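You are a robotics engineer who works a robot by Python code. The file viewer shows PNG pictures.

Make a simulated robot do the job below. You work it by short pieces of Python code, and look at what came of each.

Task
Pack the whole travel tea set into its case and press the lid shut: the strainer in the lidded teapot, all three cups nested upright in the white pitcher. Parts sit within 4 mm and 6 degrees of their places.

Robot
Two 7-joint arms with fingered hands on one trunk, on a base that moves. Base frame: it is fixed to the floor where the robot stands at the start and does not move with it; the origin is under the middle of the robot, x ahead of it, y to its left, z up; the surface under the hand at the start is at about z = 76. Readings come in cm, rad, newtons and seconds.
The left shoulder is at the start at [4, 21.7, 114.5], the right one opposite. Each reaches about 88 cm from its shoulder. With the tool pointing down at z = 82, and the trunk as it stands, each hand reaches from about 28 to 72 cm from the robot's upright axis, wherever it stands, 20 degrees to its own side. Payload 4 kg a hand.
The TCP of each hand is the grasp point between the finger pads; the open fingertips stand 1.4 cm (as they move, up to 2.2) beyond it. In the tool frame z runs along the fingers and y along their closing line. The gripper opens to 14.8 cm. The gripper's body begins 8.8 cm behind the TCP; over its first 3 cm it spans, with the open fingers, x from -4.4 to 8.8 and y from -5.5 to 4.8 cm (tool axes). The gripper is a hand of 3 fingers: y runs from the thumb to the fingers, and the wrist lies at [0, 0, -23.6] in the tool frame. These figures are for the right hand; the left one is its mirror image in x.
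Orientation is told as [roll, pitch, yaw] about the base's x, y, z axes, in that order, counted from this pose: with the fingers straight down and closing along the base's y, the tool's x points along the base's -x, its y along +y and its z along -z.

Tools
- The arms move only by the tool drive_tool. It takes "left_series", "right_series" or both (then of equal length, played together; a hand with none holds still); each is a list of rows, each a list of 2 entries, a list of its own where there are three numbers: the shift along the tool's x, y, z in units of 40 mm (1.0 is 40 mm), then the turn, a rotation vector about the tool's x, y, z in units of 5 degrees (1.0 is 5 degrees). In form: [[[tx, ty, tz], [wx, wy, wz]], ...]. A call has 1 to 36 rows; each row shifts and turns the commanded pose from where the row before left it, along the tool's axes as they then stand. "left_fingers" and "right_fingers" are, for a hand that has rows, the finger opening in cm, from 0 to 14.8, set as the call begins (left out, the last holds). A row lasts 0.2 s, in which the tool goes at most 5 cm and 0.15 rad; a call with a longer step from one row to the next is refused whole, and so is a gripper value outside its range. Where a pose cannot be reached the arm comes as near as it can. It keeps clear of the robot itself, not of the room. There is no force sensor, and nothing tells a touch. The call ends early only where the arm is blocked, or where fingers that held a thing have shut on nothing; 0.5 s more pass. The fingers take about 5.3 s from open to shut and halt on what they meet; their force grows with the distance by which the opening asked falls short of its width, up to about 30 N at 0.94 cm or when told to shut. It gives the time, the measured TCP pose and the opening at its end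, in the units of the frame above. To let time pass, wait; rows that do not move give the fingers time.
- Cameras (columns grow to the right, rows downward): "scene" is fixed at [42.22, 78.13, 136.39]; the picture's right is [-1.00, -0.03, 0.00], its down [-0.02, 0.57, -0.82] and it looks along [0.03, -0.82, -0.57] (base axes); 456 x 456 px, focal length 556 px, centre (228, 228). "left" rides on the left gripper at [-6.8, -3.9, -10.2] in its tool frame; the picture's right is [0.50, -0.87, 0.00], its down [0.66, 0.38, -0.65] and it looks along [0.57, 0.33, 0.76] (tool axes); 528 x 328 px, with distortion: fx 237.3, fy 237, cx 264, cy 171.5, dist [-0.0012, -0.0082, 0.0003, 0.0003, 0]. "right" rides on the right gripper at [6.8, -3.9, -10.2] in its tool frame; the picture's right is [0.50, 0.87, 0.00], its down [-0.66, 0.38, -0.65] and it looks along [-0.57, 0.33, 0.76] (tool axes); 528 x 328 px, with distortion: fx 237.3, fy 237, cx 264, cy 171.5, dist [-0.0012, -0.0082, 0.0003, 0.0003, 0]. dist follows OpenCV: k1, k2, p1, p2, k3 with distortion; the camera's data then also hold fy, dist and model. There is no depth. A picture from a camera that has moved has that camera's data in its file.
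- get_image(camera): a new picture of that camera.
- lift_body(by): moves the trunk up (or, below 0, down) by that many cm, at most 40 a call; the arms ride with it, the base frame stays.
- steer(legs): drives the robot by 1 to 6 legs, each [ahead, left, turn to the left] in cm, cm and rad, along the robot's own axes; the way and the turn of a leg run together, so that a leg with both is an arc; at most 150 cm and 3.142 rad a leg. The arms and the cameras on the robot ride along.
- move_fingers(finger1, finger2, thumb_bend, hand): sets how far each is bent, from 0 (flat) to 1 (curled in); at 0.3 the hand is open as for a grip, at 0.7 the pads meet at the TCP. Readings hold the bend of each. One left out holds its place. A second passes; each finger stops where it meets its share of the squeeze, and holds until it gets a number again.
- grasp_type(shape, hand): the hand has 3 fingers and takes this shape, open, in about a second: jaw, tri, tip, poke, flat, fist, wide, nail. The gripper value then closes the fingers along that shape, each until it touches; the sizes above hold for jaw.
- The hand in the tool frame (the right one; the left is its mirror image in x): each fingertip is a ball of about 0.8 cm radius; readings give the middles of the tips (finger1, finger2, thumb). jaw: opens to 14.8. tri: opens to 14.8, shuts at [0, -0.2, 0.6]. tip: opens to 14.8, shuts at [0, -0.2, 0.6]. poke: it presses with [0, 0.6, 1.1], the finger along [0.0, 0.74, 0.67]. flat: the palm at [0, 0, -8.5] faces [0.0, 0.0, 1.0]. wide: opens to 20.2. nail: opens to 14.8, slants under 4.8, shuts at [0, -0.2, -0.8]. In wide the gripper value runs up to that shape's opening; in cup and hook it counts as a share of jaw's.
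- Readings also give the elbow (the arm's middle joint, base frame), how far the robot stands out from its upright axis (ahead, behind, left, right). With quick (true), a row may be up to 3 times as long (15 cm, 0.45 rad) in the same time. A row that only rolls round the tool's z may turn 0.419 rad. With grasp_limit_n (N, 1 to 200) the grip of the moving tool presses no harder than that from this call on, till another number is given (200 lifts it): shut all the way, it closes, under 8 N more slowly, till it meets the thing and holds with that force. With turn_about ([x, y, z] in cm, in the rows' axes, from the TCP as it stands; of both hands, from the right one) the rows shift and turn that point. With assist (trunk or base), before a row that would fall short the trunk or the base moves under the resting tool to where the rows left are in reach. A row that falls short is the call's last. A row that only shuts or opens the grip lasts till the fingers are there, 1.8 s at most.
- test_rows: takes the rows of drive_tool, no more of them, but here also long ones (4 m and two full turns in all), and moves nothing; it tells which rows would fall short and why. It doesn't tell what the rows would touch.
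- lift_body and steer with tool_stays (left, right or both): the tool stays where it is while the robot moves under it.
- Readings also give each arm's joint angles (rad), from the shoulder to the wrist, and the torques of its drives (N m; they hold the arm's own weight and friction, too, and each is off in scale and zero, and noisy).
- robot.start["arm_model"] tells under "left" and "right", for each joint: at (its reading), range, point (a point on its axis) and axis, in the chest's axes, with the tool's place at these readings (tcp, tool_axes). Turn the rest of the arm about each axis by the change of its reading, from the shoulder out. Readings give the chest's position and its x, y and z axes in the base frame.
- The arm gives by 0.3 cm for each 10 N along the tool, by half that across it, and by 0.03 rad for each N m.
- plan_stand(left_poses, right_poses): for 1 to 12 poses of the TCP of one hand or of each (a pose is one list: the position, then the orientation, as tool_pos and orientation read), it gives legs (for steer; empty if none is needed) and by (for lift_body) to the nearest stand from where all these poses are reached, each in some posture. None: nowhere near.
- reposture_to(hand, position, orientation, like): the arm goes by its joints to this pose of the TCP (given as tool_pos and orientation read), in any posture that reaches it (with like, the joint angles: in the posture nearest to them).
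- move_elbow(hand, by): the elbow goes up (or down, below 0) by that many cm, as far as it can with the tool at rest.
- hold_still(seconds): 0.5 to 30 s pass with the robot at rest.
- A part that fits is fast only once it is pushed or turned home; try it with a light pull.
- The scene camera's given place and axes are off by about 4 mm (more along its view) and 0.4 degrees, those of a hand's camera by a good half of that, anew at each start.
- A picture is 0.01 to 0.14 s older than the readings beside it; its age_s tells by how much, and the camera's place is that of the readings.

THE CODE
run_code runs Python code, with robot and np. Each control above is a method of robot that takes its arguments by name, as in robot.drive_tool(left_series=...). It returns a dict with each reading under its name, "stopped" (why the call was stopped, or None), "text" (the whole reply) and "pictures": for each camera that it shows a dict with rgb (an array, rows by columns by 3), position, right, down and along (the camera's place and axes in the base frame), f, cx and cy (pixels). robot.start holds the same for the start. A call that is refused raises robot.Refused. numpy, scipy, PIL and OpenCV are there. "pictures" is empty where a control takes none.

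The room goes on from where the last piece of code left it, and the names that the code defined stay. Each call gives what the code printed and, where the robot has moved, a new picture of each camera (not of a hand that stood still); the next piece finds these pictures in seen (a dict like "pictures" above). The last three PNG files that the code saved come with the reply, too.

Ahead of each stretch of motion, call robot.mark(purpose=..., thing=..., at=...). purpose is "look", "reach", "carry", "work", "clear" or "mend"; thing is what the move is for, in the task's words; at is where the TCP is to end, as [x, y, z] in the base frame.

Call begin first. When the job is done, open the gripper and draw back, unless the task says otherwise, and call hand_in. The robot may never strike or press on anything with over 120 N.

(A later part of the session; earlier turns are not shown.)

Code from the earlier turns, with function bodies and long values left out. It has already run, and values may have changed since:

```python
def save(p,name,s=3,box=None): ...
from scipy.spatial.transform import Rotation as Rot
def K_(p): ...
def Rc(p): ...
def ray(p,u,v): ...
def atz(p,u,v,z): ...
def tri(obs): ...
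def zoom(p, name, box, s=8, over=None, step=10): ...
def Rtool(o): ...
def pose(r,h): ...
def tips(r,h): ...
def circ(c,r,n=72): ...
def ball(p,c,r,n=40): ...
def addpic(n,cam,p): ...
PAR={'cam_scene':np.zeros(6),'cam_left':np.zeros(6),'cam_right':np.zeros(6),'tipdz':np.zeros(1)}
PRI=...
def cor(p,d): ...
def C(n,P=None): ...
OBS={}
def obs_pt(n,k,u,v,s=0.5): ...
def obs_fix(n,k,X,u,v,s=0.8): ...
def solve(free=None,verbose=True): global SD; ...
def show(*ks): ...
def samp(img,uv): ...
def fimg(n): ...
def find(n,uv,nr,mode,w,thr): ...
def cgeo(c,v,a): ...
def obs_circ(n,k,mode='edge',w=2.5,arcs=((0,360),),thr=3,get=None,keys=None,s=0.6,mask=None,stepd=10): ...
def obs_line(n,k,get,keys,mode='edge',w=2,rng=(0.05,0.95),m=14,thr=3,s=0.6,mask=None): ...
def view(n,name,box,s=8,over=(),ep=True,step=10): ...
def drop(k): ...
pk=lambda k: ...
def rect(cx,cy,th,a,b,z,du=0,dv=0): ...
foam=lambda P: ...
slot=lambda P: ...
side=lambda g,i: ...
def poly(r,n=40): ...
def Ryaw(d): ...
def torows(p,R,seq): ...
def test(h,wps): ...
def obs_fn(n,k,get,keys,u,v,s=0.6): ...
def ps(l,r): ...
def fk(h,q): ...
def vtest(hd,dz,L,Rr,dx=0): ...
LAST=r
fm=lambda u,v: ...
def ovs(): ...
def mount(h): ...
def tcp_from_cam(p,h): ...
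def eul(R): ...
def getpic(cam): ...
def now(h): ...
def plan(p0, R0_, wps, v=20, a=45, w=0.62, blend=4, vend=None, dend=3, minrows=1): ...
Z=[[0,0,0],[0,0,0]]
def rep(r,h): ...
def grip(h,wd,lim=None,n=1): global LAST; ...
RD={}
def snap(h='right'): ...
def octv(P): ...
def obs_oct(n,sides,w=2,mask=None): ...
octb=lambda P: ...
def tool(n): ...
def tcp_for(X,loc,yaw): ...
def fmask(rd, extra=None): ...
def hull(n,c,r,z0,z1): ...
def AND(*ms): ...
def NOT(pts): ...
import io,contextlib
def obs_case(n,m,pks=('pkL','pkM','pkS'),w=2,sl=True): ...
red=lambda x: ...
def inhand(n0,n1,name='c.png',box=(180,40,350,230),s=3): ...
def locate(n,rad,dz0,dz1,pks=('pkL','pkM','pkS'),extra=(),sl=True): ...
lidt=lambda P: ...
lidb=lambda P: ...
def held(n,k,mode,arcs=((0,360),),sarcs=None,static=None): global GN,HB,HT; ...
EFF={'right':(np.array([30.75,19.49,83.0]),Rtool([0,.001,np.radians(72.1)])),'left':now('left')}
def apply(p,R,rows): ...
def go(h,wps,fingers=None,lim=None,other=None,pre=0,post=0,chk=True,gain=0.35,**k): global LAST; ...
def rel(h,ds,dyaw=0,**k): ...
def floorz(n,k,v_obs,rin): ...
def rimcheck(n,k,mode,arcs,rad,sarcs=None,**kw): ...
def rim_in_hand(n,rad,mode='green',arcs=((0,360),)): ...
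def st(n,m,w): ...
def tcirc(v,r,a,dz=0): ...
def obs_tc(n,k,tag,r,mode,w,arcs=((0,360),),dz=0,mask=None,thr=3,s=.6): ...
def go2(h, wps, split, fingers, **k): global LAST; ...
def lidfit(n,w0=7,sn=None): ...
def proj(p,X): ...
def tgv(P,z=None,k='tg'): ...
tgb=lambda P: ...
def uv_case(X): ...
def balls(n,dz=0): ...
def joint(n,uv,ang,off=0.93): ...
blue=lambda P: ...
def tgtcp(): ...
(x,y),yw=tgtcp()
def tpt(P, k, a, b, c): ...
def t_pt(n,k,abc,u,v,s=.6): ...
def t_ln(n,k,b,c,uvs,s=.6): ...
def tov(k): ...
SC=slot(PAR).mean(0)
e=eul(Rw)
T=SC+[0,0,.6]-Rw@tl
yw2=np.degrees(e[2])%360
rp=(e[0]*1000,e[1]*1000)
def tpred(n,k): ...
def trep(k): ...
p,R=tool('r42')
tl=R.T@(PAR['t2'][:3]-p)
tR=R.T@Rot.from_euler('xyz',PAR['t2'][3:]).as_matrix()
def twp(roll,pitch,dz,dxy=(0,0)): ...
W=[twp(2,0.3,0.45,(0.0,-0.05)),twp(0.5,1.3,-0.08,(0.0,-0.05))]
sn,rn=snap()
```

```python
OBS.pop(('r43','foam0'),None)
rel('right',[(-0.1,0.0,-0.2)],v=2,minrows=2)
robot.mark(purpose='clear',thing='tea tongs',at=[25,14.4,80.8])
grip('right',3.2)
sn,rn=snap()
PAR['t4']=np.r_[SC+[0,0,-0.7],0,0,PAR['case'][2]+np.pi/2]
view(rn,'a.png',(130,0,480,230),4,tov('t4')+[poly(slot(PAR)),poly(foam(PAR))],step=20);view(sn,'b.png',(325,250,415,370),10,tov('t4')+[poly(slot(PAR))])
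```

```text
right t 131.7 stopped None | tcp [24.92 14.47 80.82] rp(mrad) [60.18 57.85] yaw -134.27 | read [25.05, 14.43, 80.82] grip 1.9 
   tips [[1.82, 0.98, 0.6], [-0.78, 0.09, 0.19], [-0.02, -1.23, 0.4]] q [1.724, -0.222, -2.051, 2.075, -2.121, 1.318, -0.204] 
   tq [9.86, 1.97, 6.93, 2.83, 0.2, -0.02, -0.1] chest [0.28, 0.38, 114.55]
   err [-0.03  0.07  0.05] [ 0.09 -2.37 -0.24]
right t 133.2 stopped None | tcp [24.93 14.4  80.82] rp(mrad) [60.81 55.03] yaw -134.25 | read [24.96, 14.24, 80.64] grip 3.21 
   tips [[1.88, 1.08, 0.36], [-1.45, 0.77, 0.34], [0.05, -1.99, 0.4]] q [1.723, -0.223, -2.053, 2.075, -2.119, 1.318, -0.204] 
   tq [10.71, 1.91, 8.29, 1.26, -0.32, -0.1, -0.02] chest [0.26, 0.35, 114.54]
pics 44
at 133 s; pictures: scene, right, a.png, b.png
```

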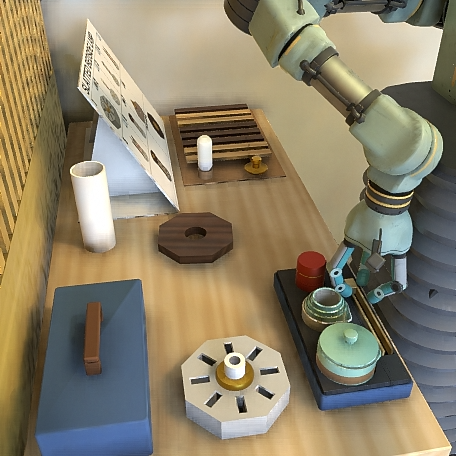

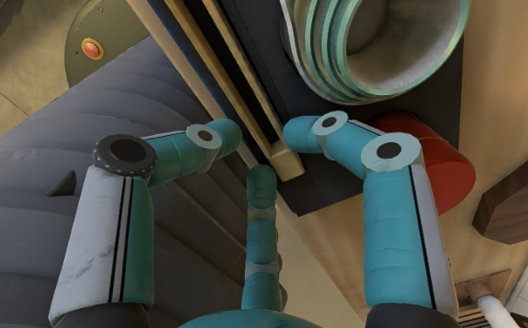

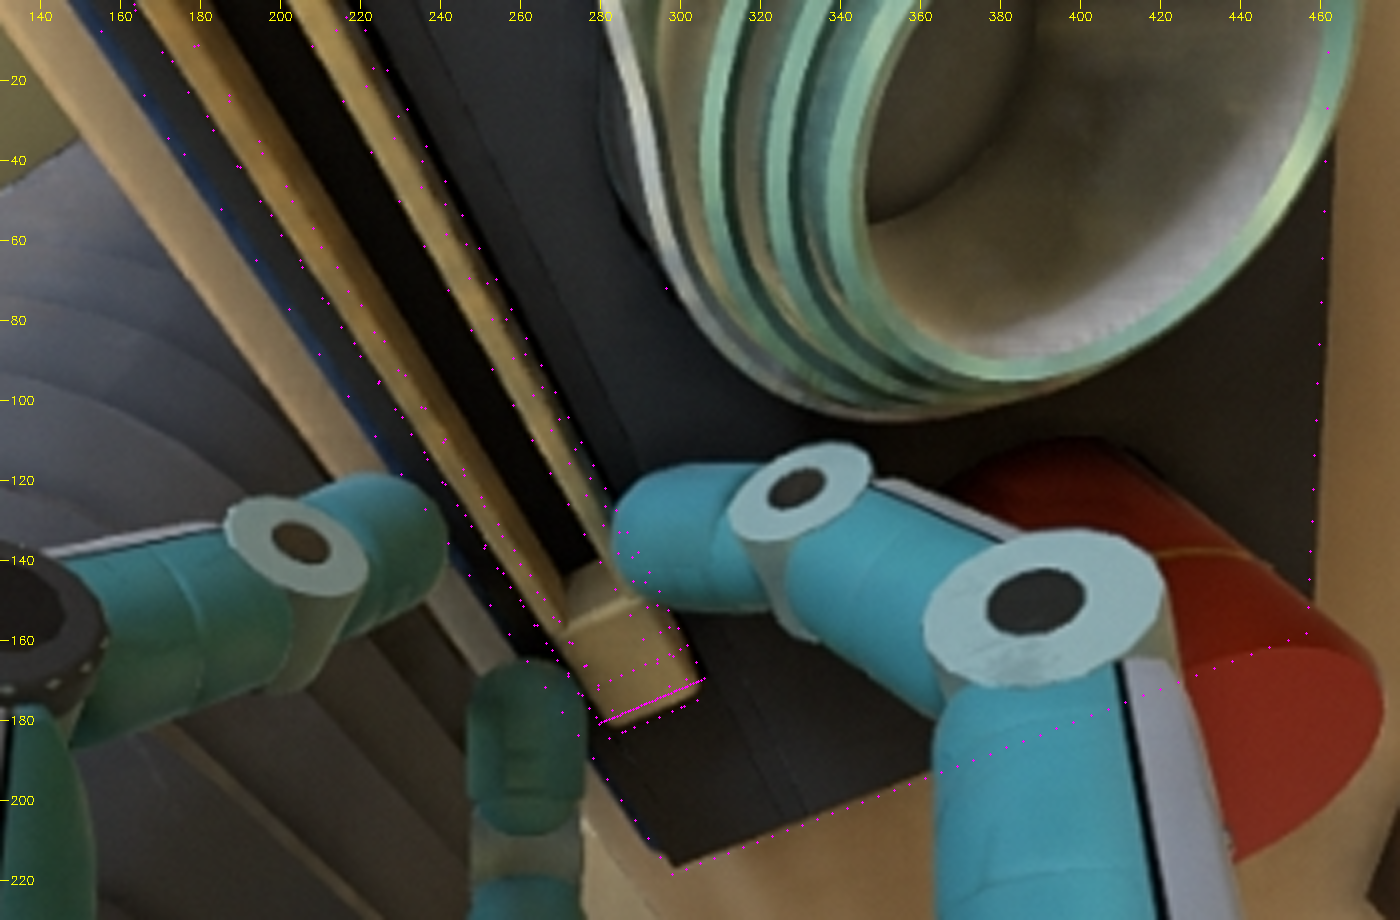

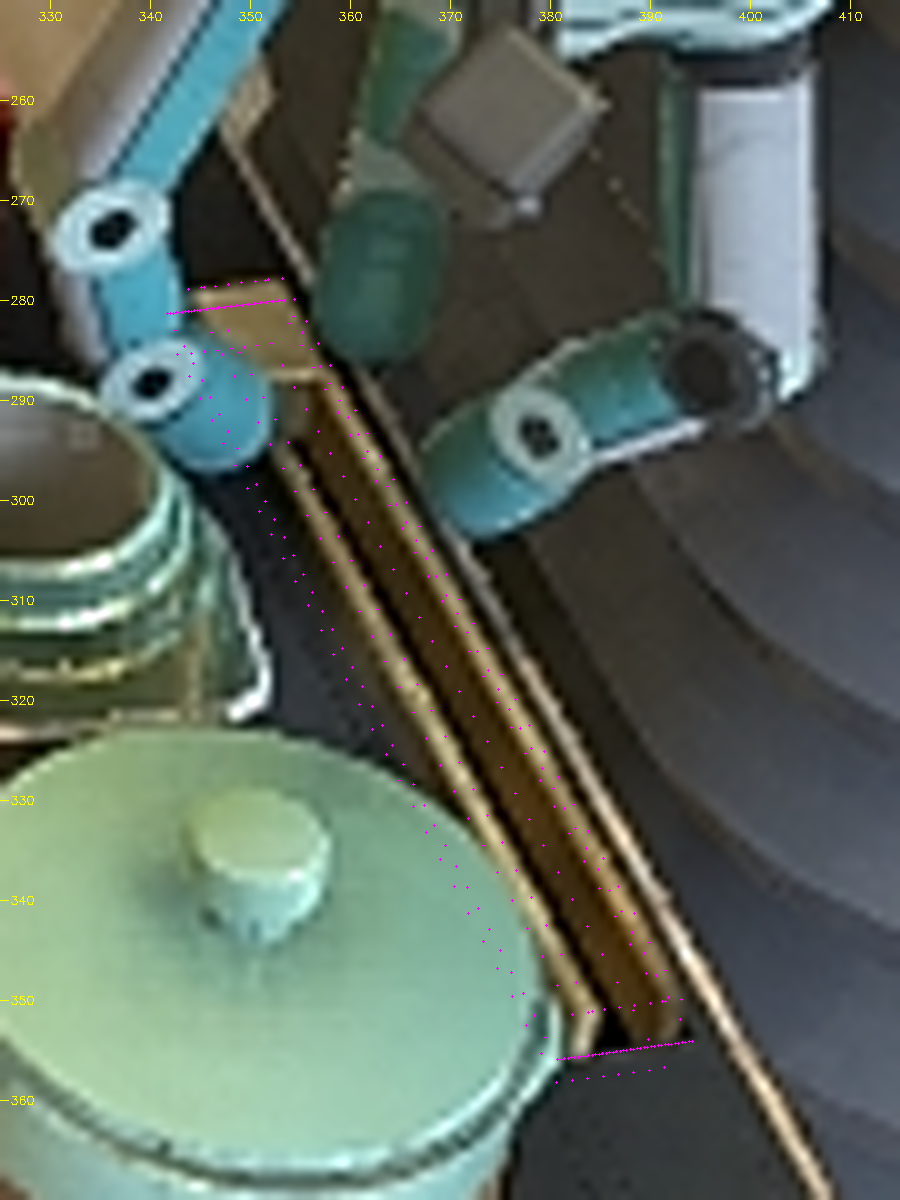

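```python
PAR['hd']=np.array([0.85,4.8,85.5,84.7])
hdt=lambda P:rect(*P['lid'][:3],*P['hd'][:3]);hdb=lambda P:rect(*P['lid'][:3],*P['hd'][:2],P['hd'][3])
ov=[poly(hdt(PAR),15),poly(hdb(PAR),8),poly(lidt(PAR)),poly(lidb(PAR))];show('lid')
view('r2','a.png',(215,225,335,300),10,ov,ep=False);view('s44','b.png',(25,270,165,456),6,ov,ep=False);view('r1','c.png',(250,140,390,245),9,ov,ep=False)
```

```text
lid [61.12 29.05  0.2   6.15 12.35 82.52] +- [0. 0. 0. 0. 0. 0.]
at 133 s; pictures: a.png, b.png, c.png
```

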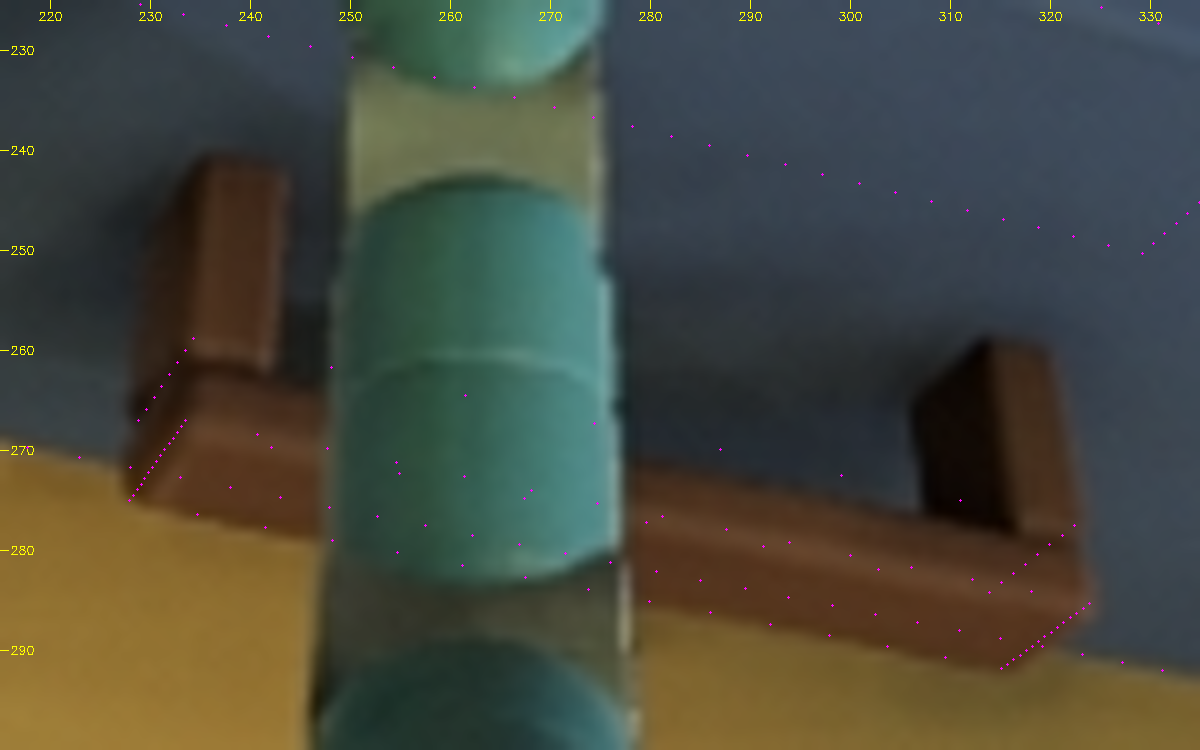

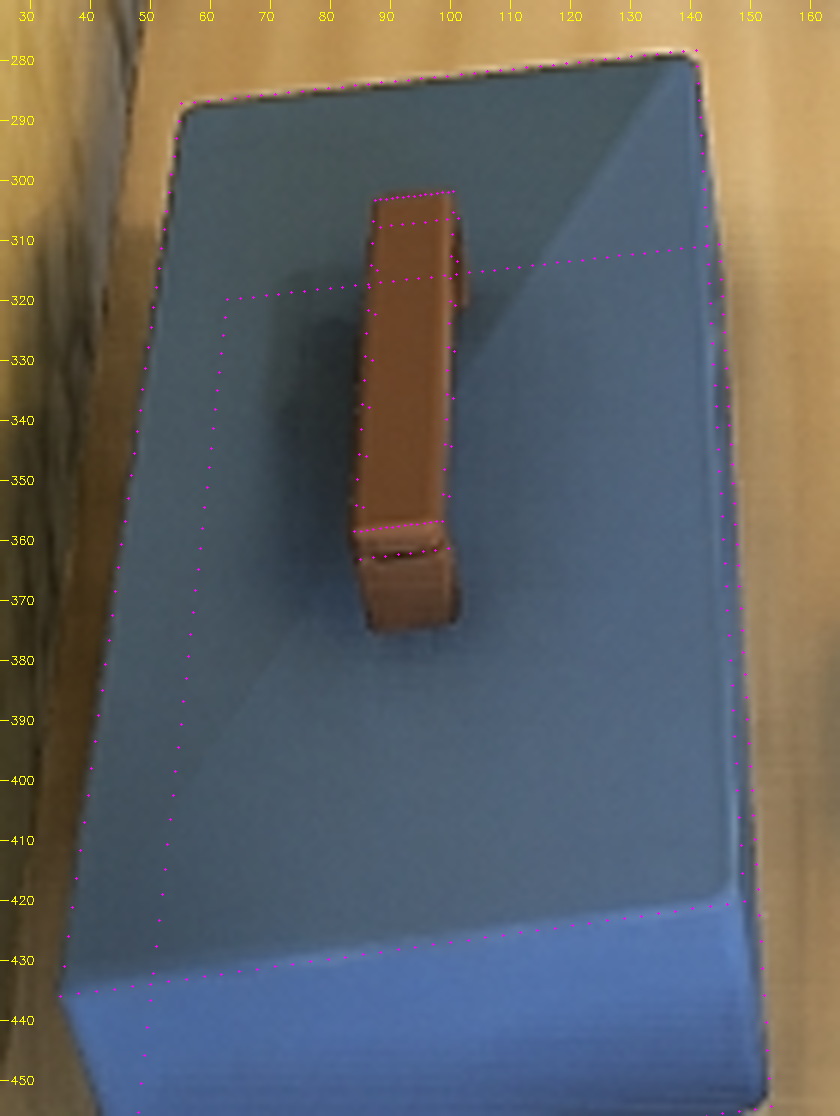

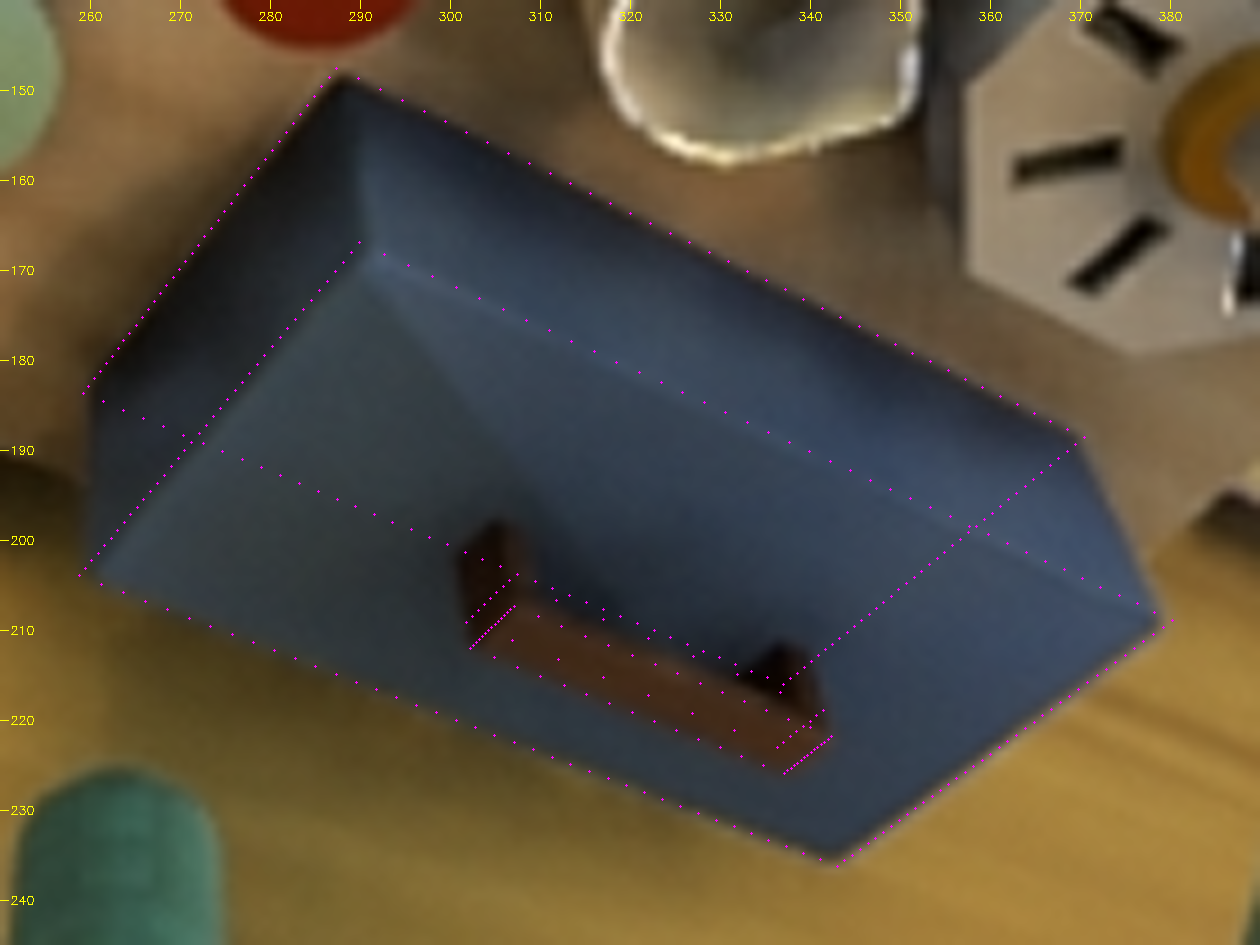

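```python
PAR['hd']=np.array([0.87,4.85,85.55,84.85])
th=PAR['lid'][2];e1=np.array([np.cos(th),np.sin(th)]);LG=PAR['lid'][:2]+0.25*e1;lyw=np.degrees(th)+90
EFF['left']=now('left');p=EFF['right'][0];e=eul(EFF['right'][1]);y0=np.degrees(e[2])%360
robot.mark(purpose='clear',thing='tea tongs',at=[44,-4,90])
RW=[(p[0]-0.1,p[1],88.5,y0,e[0]*1000,e[1]*1000),(44,-4,90,110)]
LW=[(50,36,100,75),(*LG,96,lyw),(*LG,89,lyw)]
rr=plan(*EFF['right'],RW,blend=[(2.5,5)]);ll=[Z]*7+plan(*EFF['left'],LW,blend=[6,(4,3)],vend=6,dend=1)
n=max(len(rr),len(ll));rr+=[Z]*(n-len(rr));ll+=[Z]*(n-len(ll));print(n,robot.test_rows(left_series=ll,right_series=rr)['text'])
robot.mark(purpose='reach',thing='case lid',at=[float(LG[0]),float(LG[1]),85.8])
go('right',RW,blend=[(2.5,5)],other=(LW,8.0,dict(blend=[6,(4,3)],vend=6,dend=1),7))
sn,ln=snap('left');addpic('r'+ln[1:],'right',getpic('right'));rn='r'+ln[1:]
ov=[poly(hdt(PAR),15),poly(lidt(PAR))]
view(ln,'a.png',(0,0,528,328),3,ov,ep=False,step=50);view(sn,'b.png',(260,235,430,420),7,[poly(foam(PAR))],ep=False);view(rn,'c.png',(0,0,528,328),3,[poly(foam(PAR)),poly(blue(PAR))],ep=False,step=50)
```

```text
24 every row is in reach
left fingertips at the last pose, as now bent (base frame): [[55.9, 34.9, 88.4], [58.7, 21.0, 88.4], [69.4, 30.4, 88.4]]
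right fingertips at the last pose, as now bent (base frame): [[43.7, -6.1, 89.5], [42.8, -2.9, 89.6], [46.0, -3.4, 89.5]]
left t 139.4 stopped None | tcp [61.44 28.72 88.82] rp(mrad) [-5.06  0.48] yaw 101.18 | read [61.55, 28.72, 88.89] grip 7.88 
   tips [[-4.07, 2.35, 0.52], [4.17, 2.35, 0.61], [0.05, -4.84, 0.58]] q [1.468, 0.222, -1.34, 0.782, -2.459, 2.004, -0.143] 
   tq [15.09, 0.46, 4.2, 2.13, -0.1, -0.03, -0.01] chest [0.59, 0.04, 114.41]
   err [ 0.07 -0.38 -0.18] [ 0.53 -5.06 -7.26]
right t 139.4 stopped None | tcp [44.15 -4.23 89.96] rp(mrad) [ 0.04 -6.77] yaw 110.34 | read [44.09, -4.21, 89.81] grip 3.33 
   tips [[2.13, 1.25, 0.65], [-2.03, 1.08, 0.62], [0.03, -2.36, 0.48]] q [1.798, 0.595, -1.899, 2.077, -1.958, 1.55, 0.846] 
   tq [13.43, -0.62, 9.76, 0.8, -0.18, 0.0, -0.07] chest [0.59, 0.04, 114.41]
   err [ 0.15 -0.23 -0.04] [6.35 2.37 5.86]
pics 45
at 139 s; pictures: scene, right, left, a.png, b.png, c.png
```

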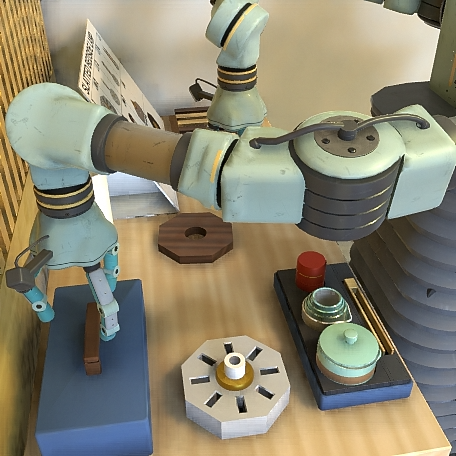

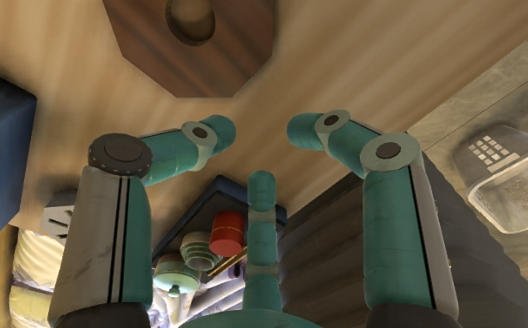

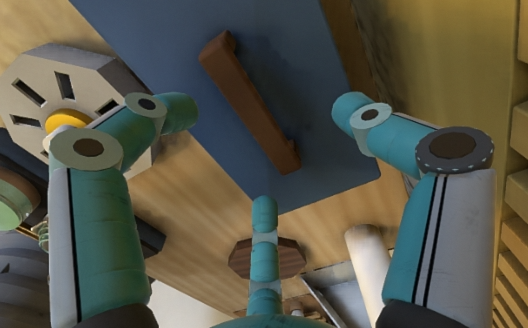

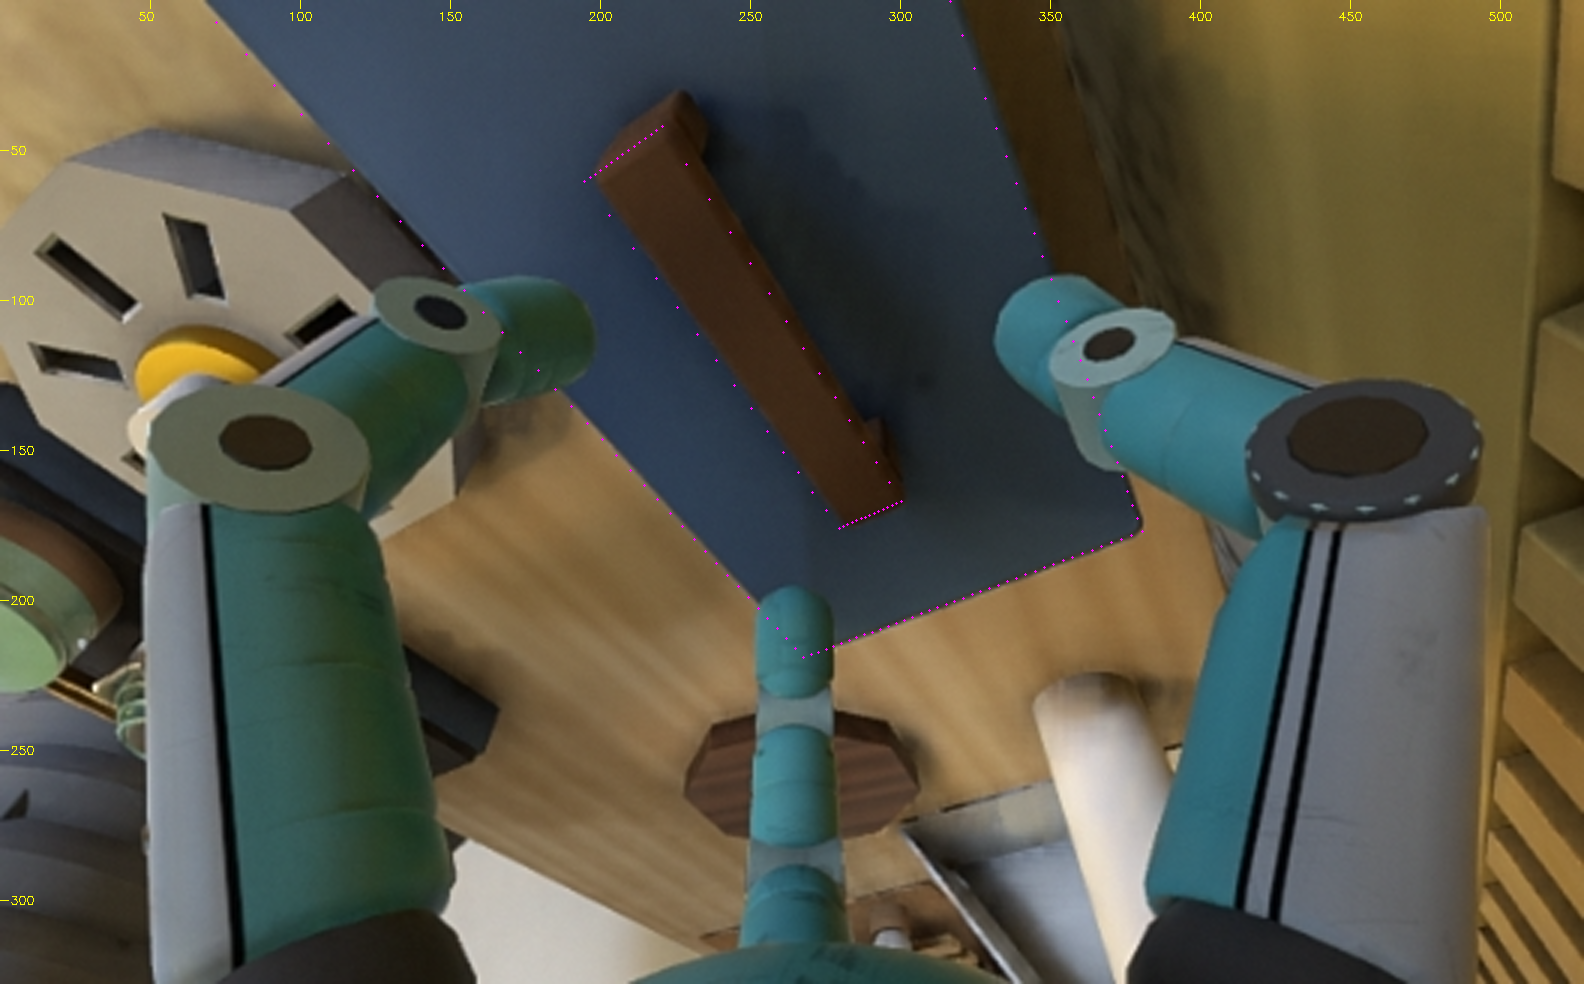

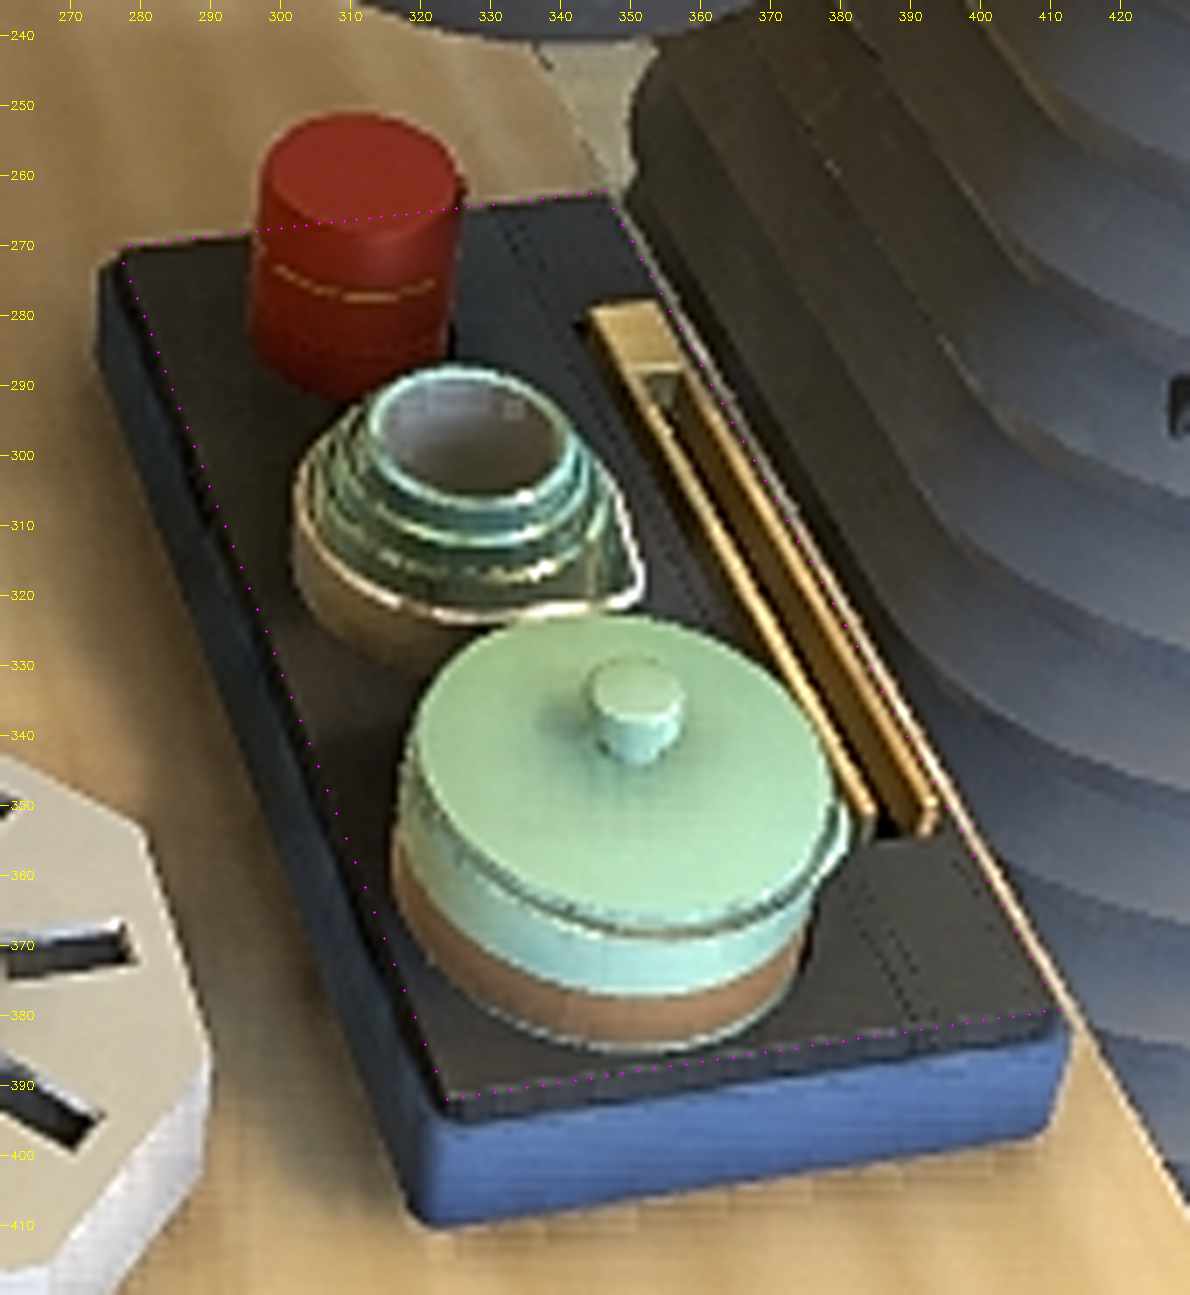

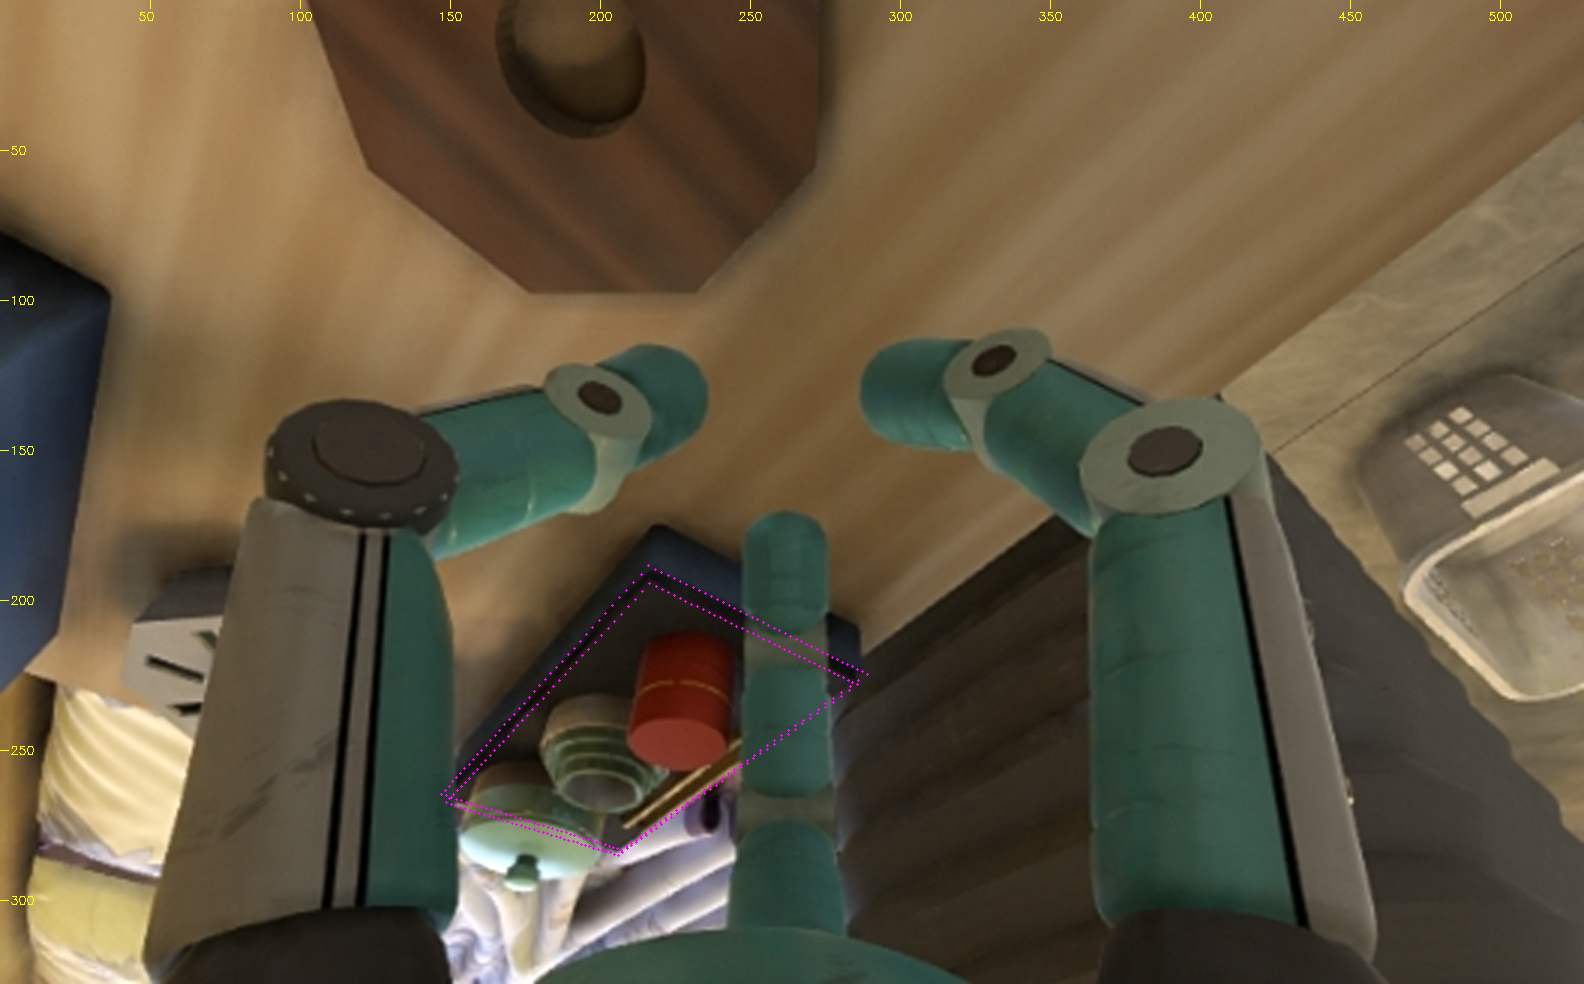

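```python
def lmask(rd):
    f=fmask({'right_fingertips':np.array(rd['left_fingertips'])*[-1,1,1]});return lambda u,v:f(526-u,v)
m=lmask(LAST)
for w in(5,3,2):
    obs_line('l45','hd3',side(hdt,3),['lid'],w=w,mask=m,m=8);obs_line('l45','hd0',side(hdt,0),['lid'],w=w,mask=m,m=4,rng=(.2,.8));obs_line('l45','hd1',side(hdb,1),['lid'],w=w,mask=m,m=8,rng=(.25,.8))
    for i in(0,1,3): obs_line('l45','lidt%d'%i,side(lidt,i),['lid'],w=w,mask=m,m=16)
    with contextlib.redirect_stdout(io.StringIO()): obs_oct('l45',(2,3,4,5,6),w*.7,mask=m)
    solve(['cam_left','pic_l45','pic_l0','pic_l1'])
show('cam_left','pic_l45','pic_l0','pic_l1');print(tool('l45')[0],np.degrees(eul(tool('l45')[1])),EFF['left'][0],LG)
def lballs(n):
    i=int(n[1:]);p,R=tool('l%d'%i);return [ball(C(n),p+R@np.array(t),0.8,30) for t in RD[i]['left_fingertips']]
view('l45','a.png',(120,10,400,240),5,[poly(hdt(PAR),15),poly(lidt(PAR))]+lballs('l45'),step=50);view('s45','b.png',(20,260,140,380),9,[poly(hdt(PAR),15)]+lballs('s45'),ep=False)
```

```text
poor: {('l0', 'slot0'): 1.7, ('l45', 'hd1'): 3.3, ('l45', 'oct4'): 3.6, ('l45', 'oct5'): 4.9, ('l45', 'oct6'): 4.7}
poor: {('l0', 'slot0'): 1.8}
poor: {('l0', 'slot0'): 1.8}
cam_left [-0.09  0.07  0.02  0.   -0.22 -0.23] +- [0.05 0.06 0.04 0.11 0.08 0.07]
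pic_l45 [-0.05 -0.01 -0.02 -0.03  0.07  0.03] +- [0.03 0.03 0.04 0.07 0.07 0.07]
pic_l0 [ 0.02  0.01  0.01  0.01 -0.05 -0.03] +- [0.03 0.04 0.04 0.07 0.07 0.07]
pic_l1 [ 0.02  0.    0.    0.02 -0.05 -0.03] +- [0.04 0.04 0.04 0.07 0.07 0.07]
[61.39 28.76 88.83] [ -0.25  -0.03 101.15] [61.39 28.97 88.94] [61.36 29.1 ]
at 139 s; pictures: a.png, b.png
```

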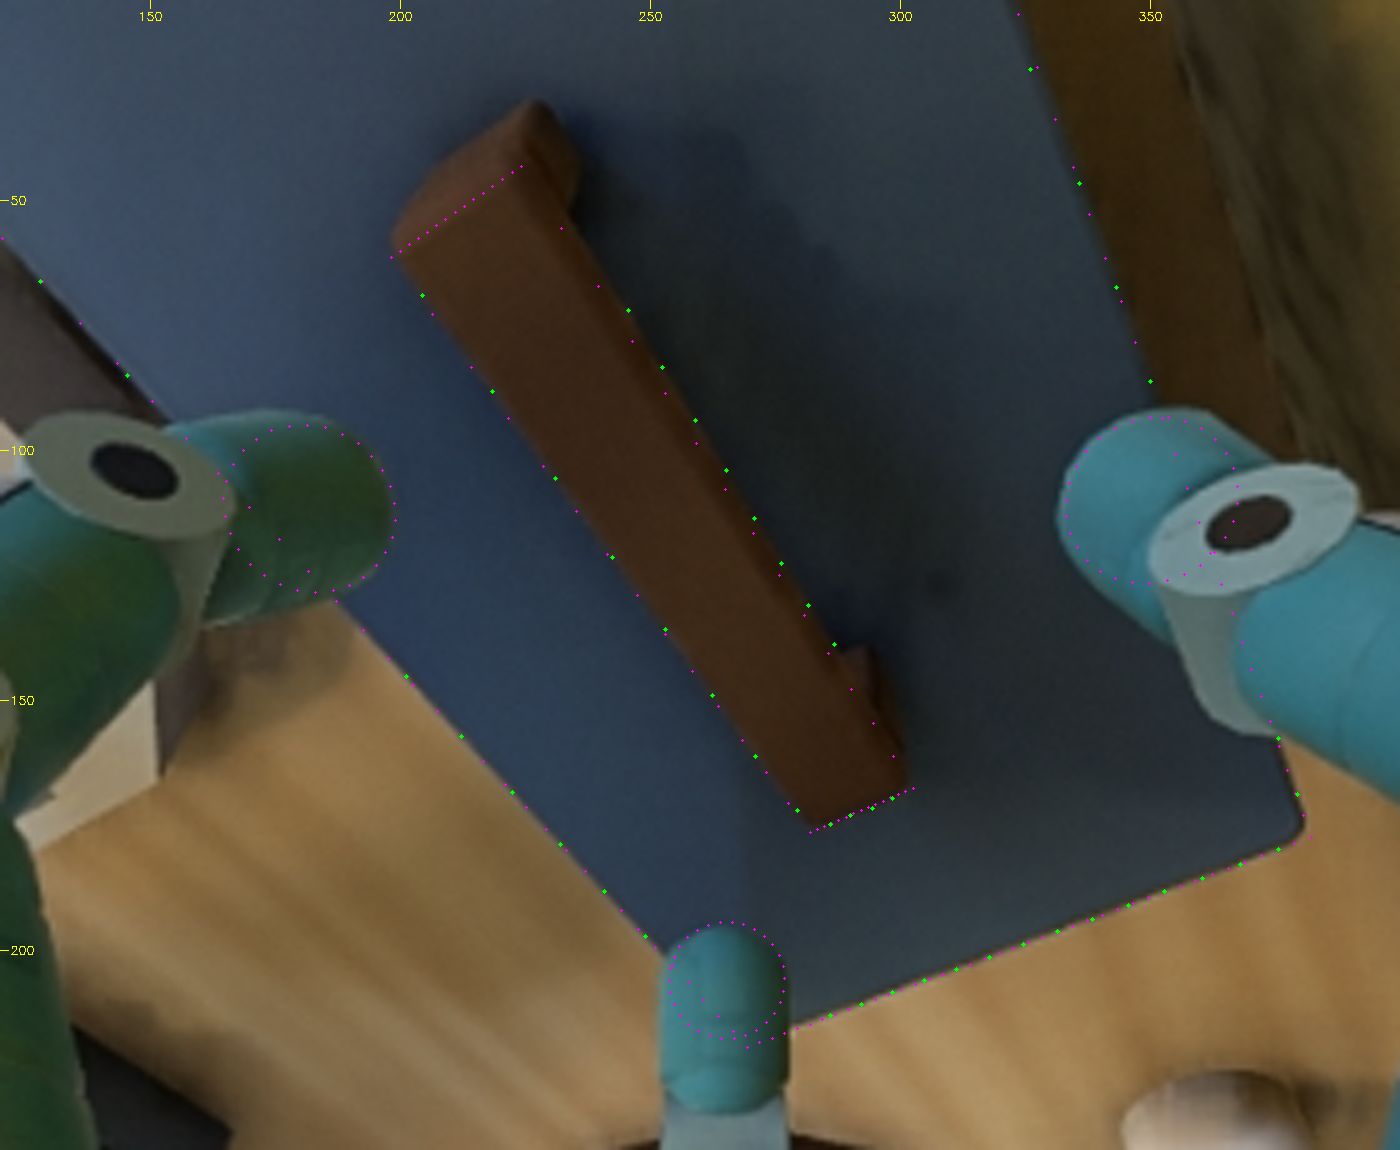

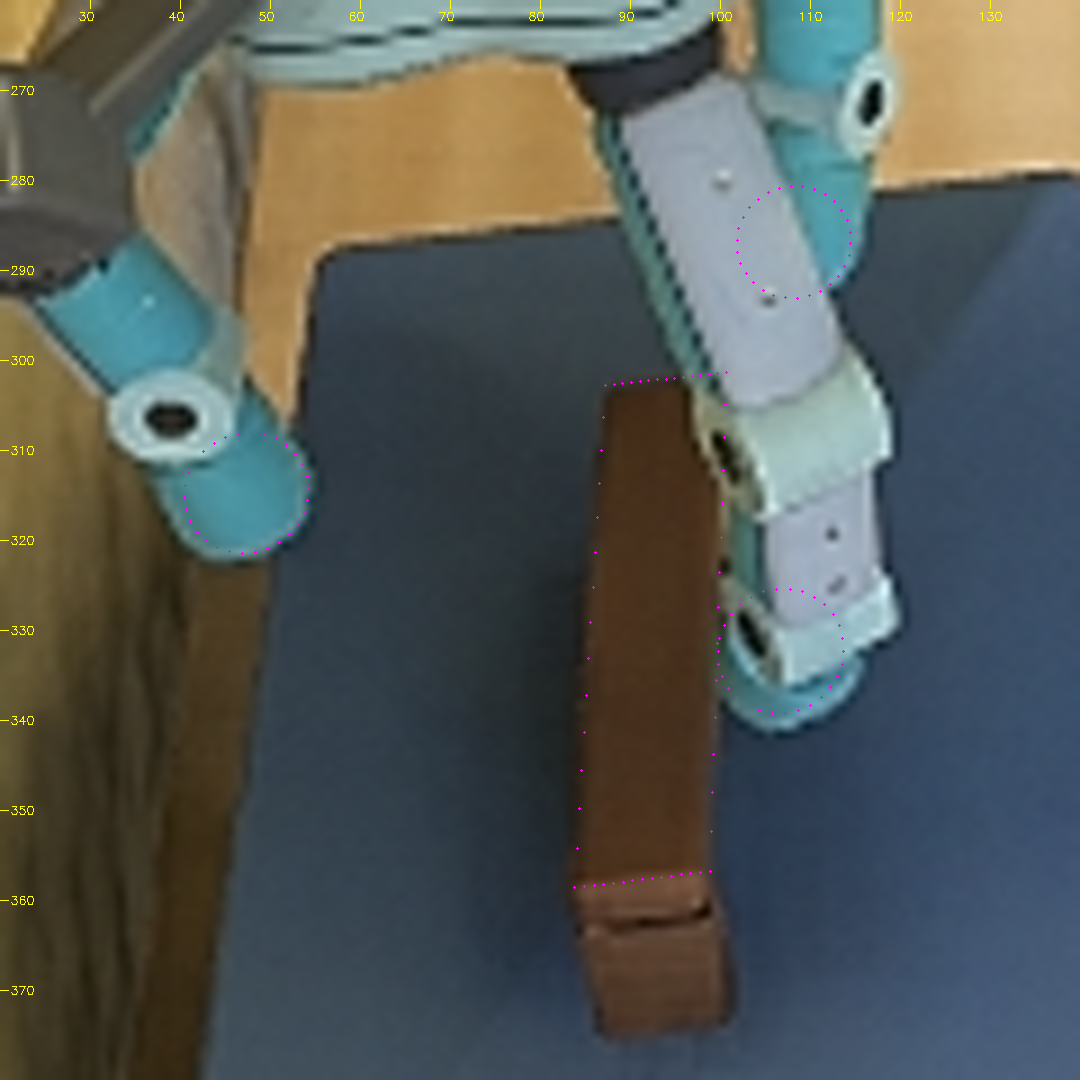

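```python
go('left',[(LG[0]-0.03,LG[1]+0.08,85.8,lyw+0.1)],v=6,fingers=7.4,lim=14)
print(now('left')[0])
LAST=robot.move_fingers(hand='left',finger1=0.565,finger2=0.565,thumb_bend=0.73);rep(LAST,'left');print(LAST['left_bend'])
sn,ln=snap('left')
view(ln,'a.png',(120,10,400,260),4,[poly(hdt(PAR),15),poly(lidt(PAR))]+lballs(ln),step=50);view(sn,'b.png',(20,260,160,400),8,[poly(hdt(PAR),15),poly(lidt(PAR))]+lballs(sn),ep=False)
```

```text
left t 140.7 stopped None | tcp [61.27 29.06 85.87] rp(mrad) [-2.7   1.74] yaw 101.61 | read [61.38, 29.0, 85.9] grip 7.36 
   tips [[-3.83, 2.25, 0.63], [3.76, 2.23, 0.58], [-0.01, -4.54, 0.53]] q [1.417, 0.223, -1.333, 0.775, -2.459, 1.948, -0.117] 
   tq [15.07, 0.74, 4.1, 2.29, -0.12, -0.13, -0.01] chest [0.6, 0.03, 114.41]
   err [-0.06 -0.12  0.07] [-1.16 -3.   -1.5 ]
[61.27 29.06 85.87]
left t 142.1 stopped None | tcp [61.27 29.09 85.85] rp(mrad) [-2.87  1.49] yaw 101.60 | read [61.38, 29.03, 85.87] grip 2.72 
   tips [[-2.89, 1.83, 0.61], [2.97, 1.83, 0.57], [0.0, -1.26, 0.7]] q [1.417, 0.223, -1.333, 0.775, -2.459, 1.948, -0.117] 
   tq [15.43, -0.64, 4.06, 1.67, -0.03, 0.01, -0.12] chest [0.6, 0.03, 114.41]
[0.56, 0.56, 0.68]
pics 46
at 142 s; pictures: scene, left, a.png, b.png
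```

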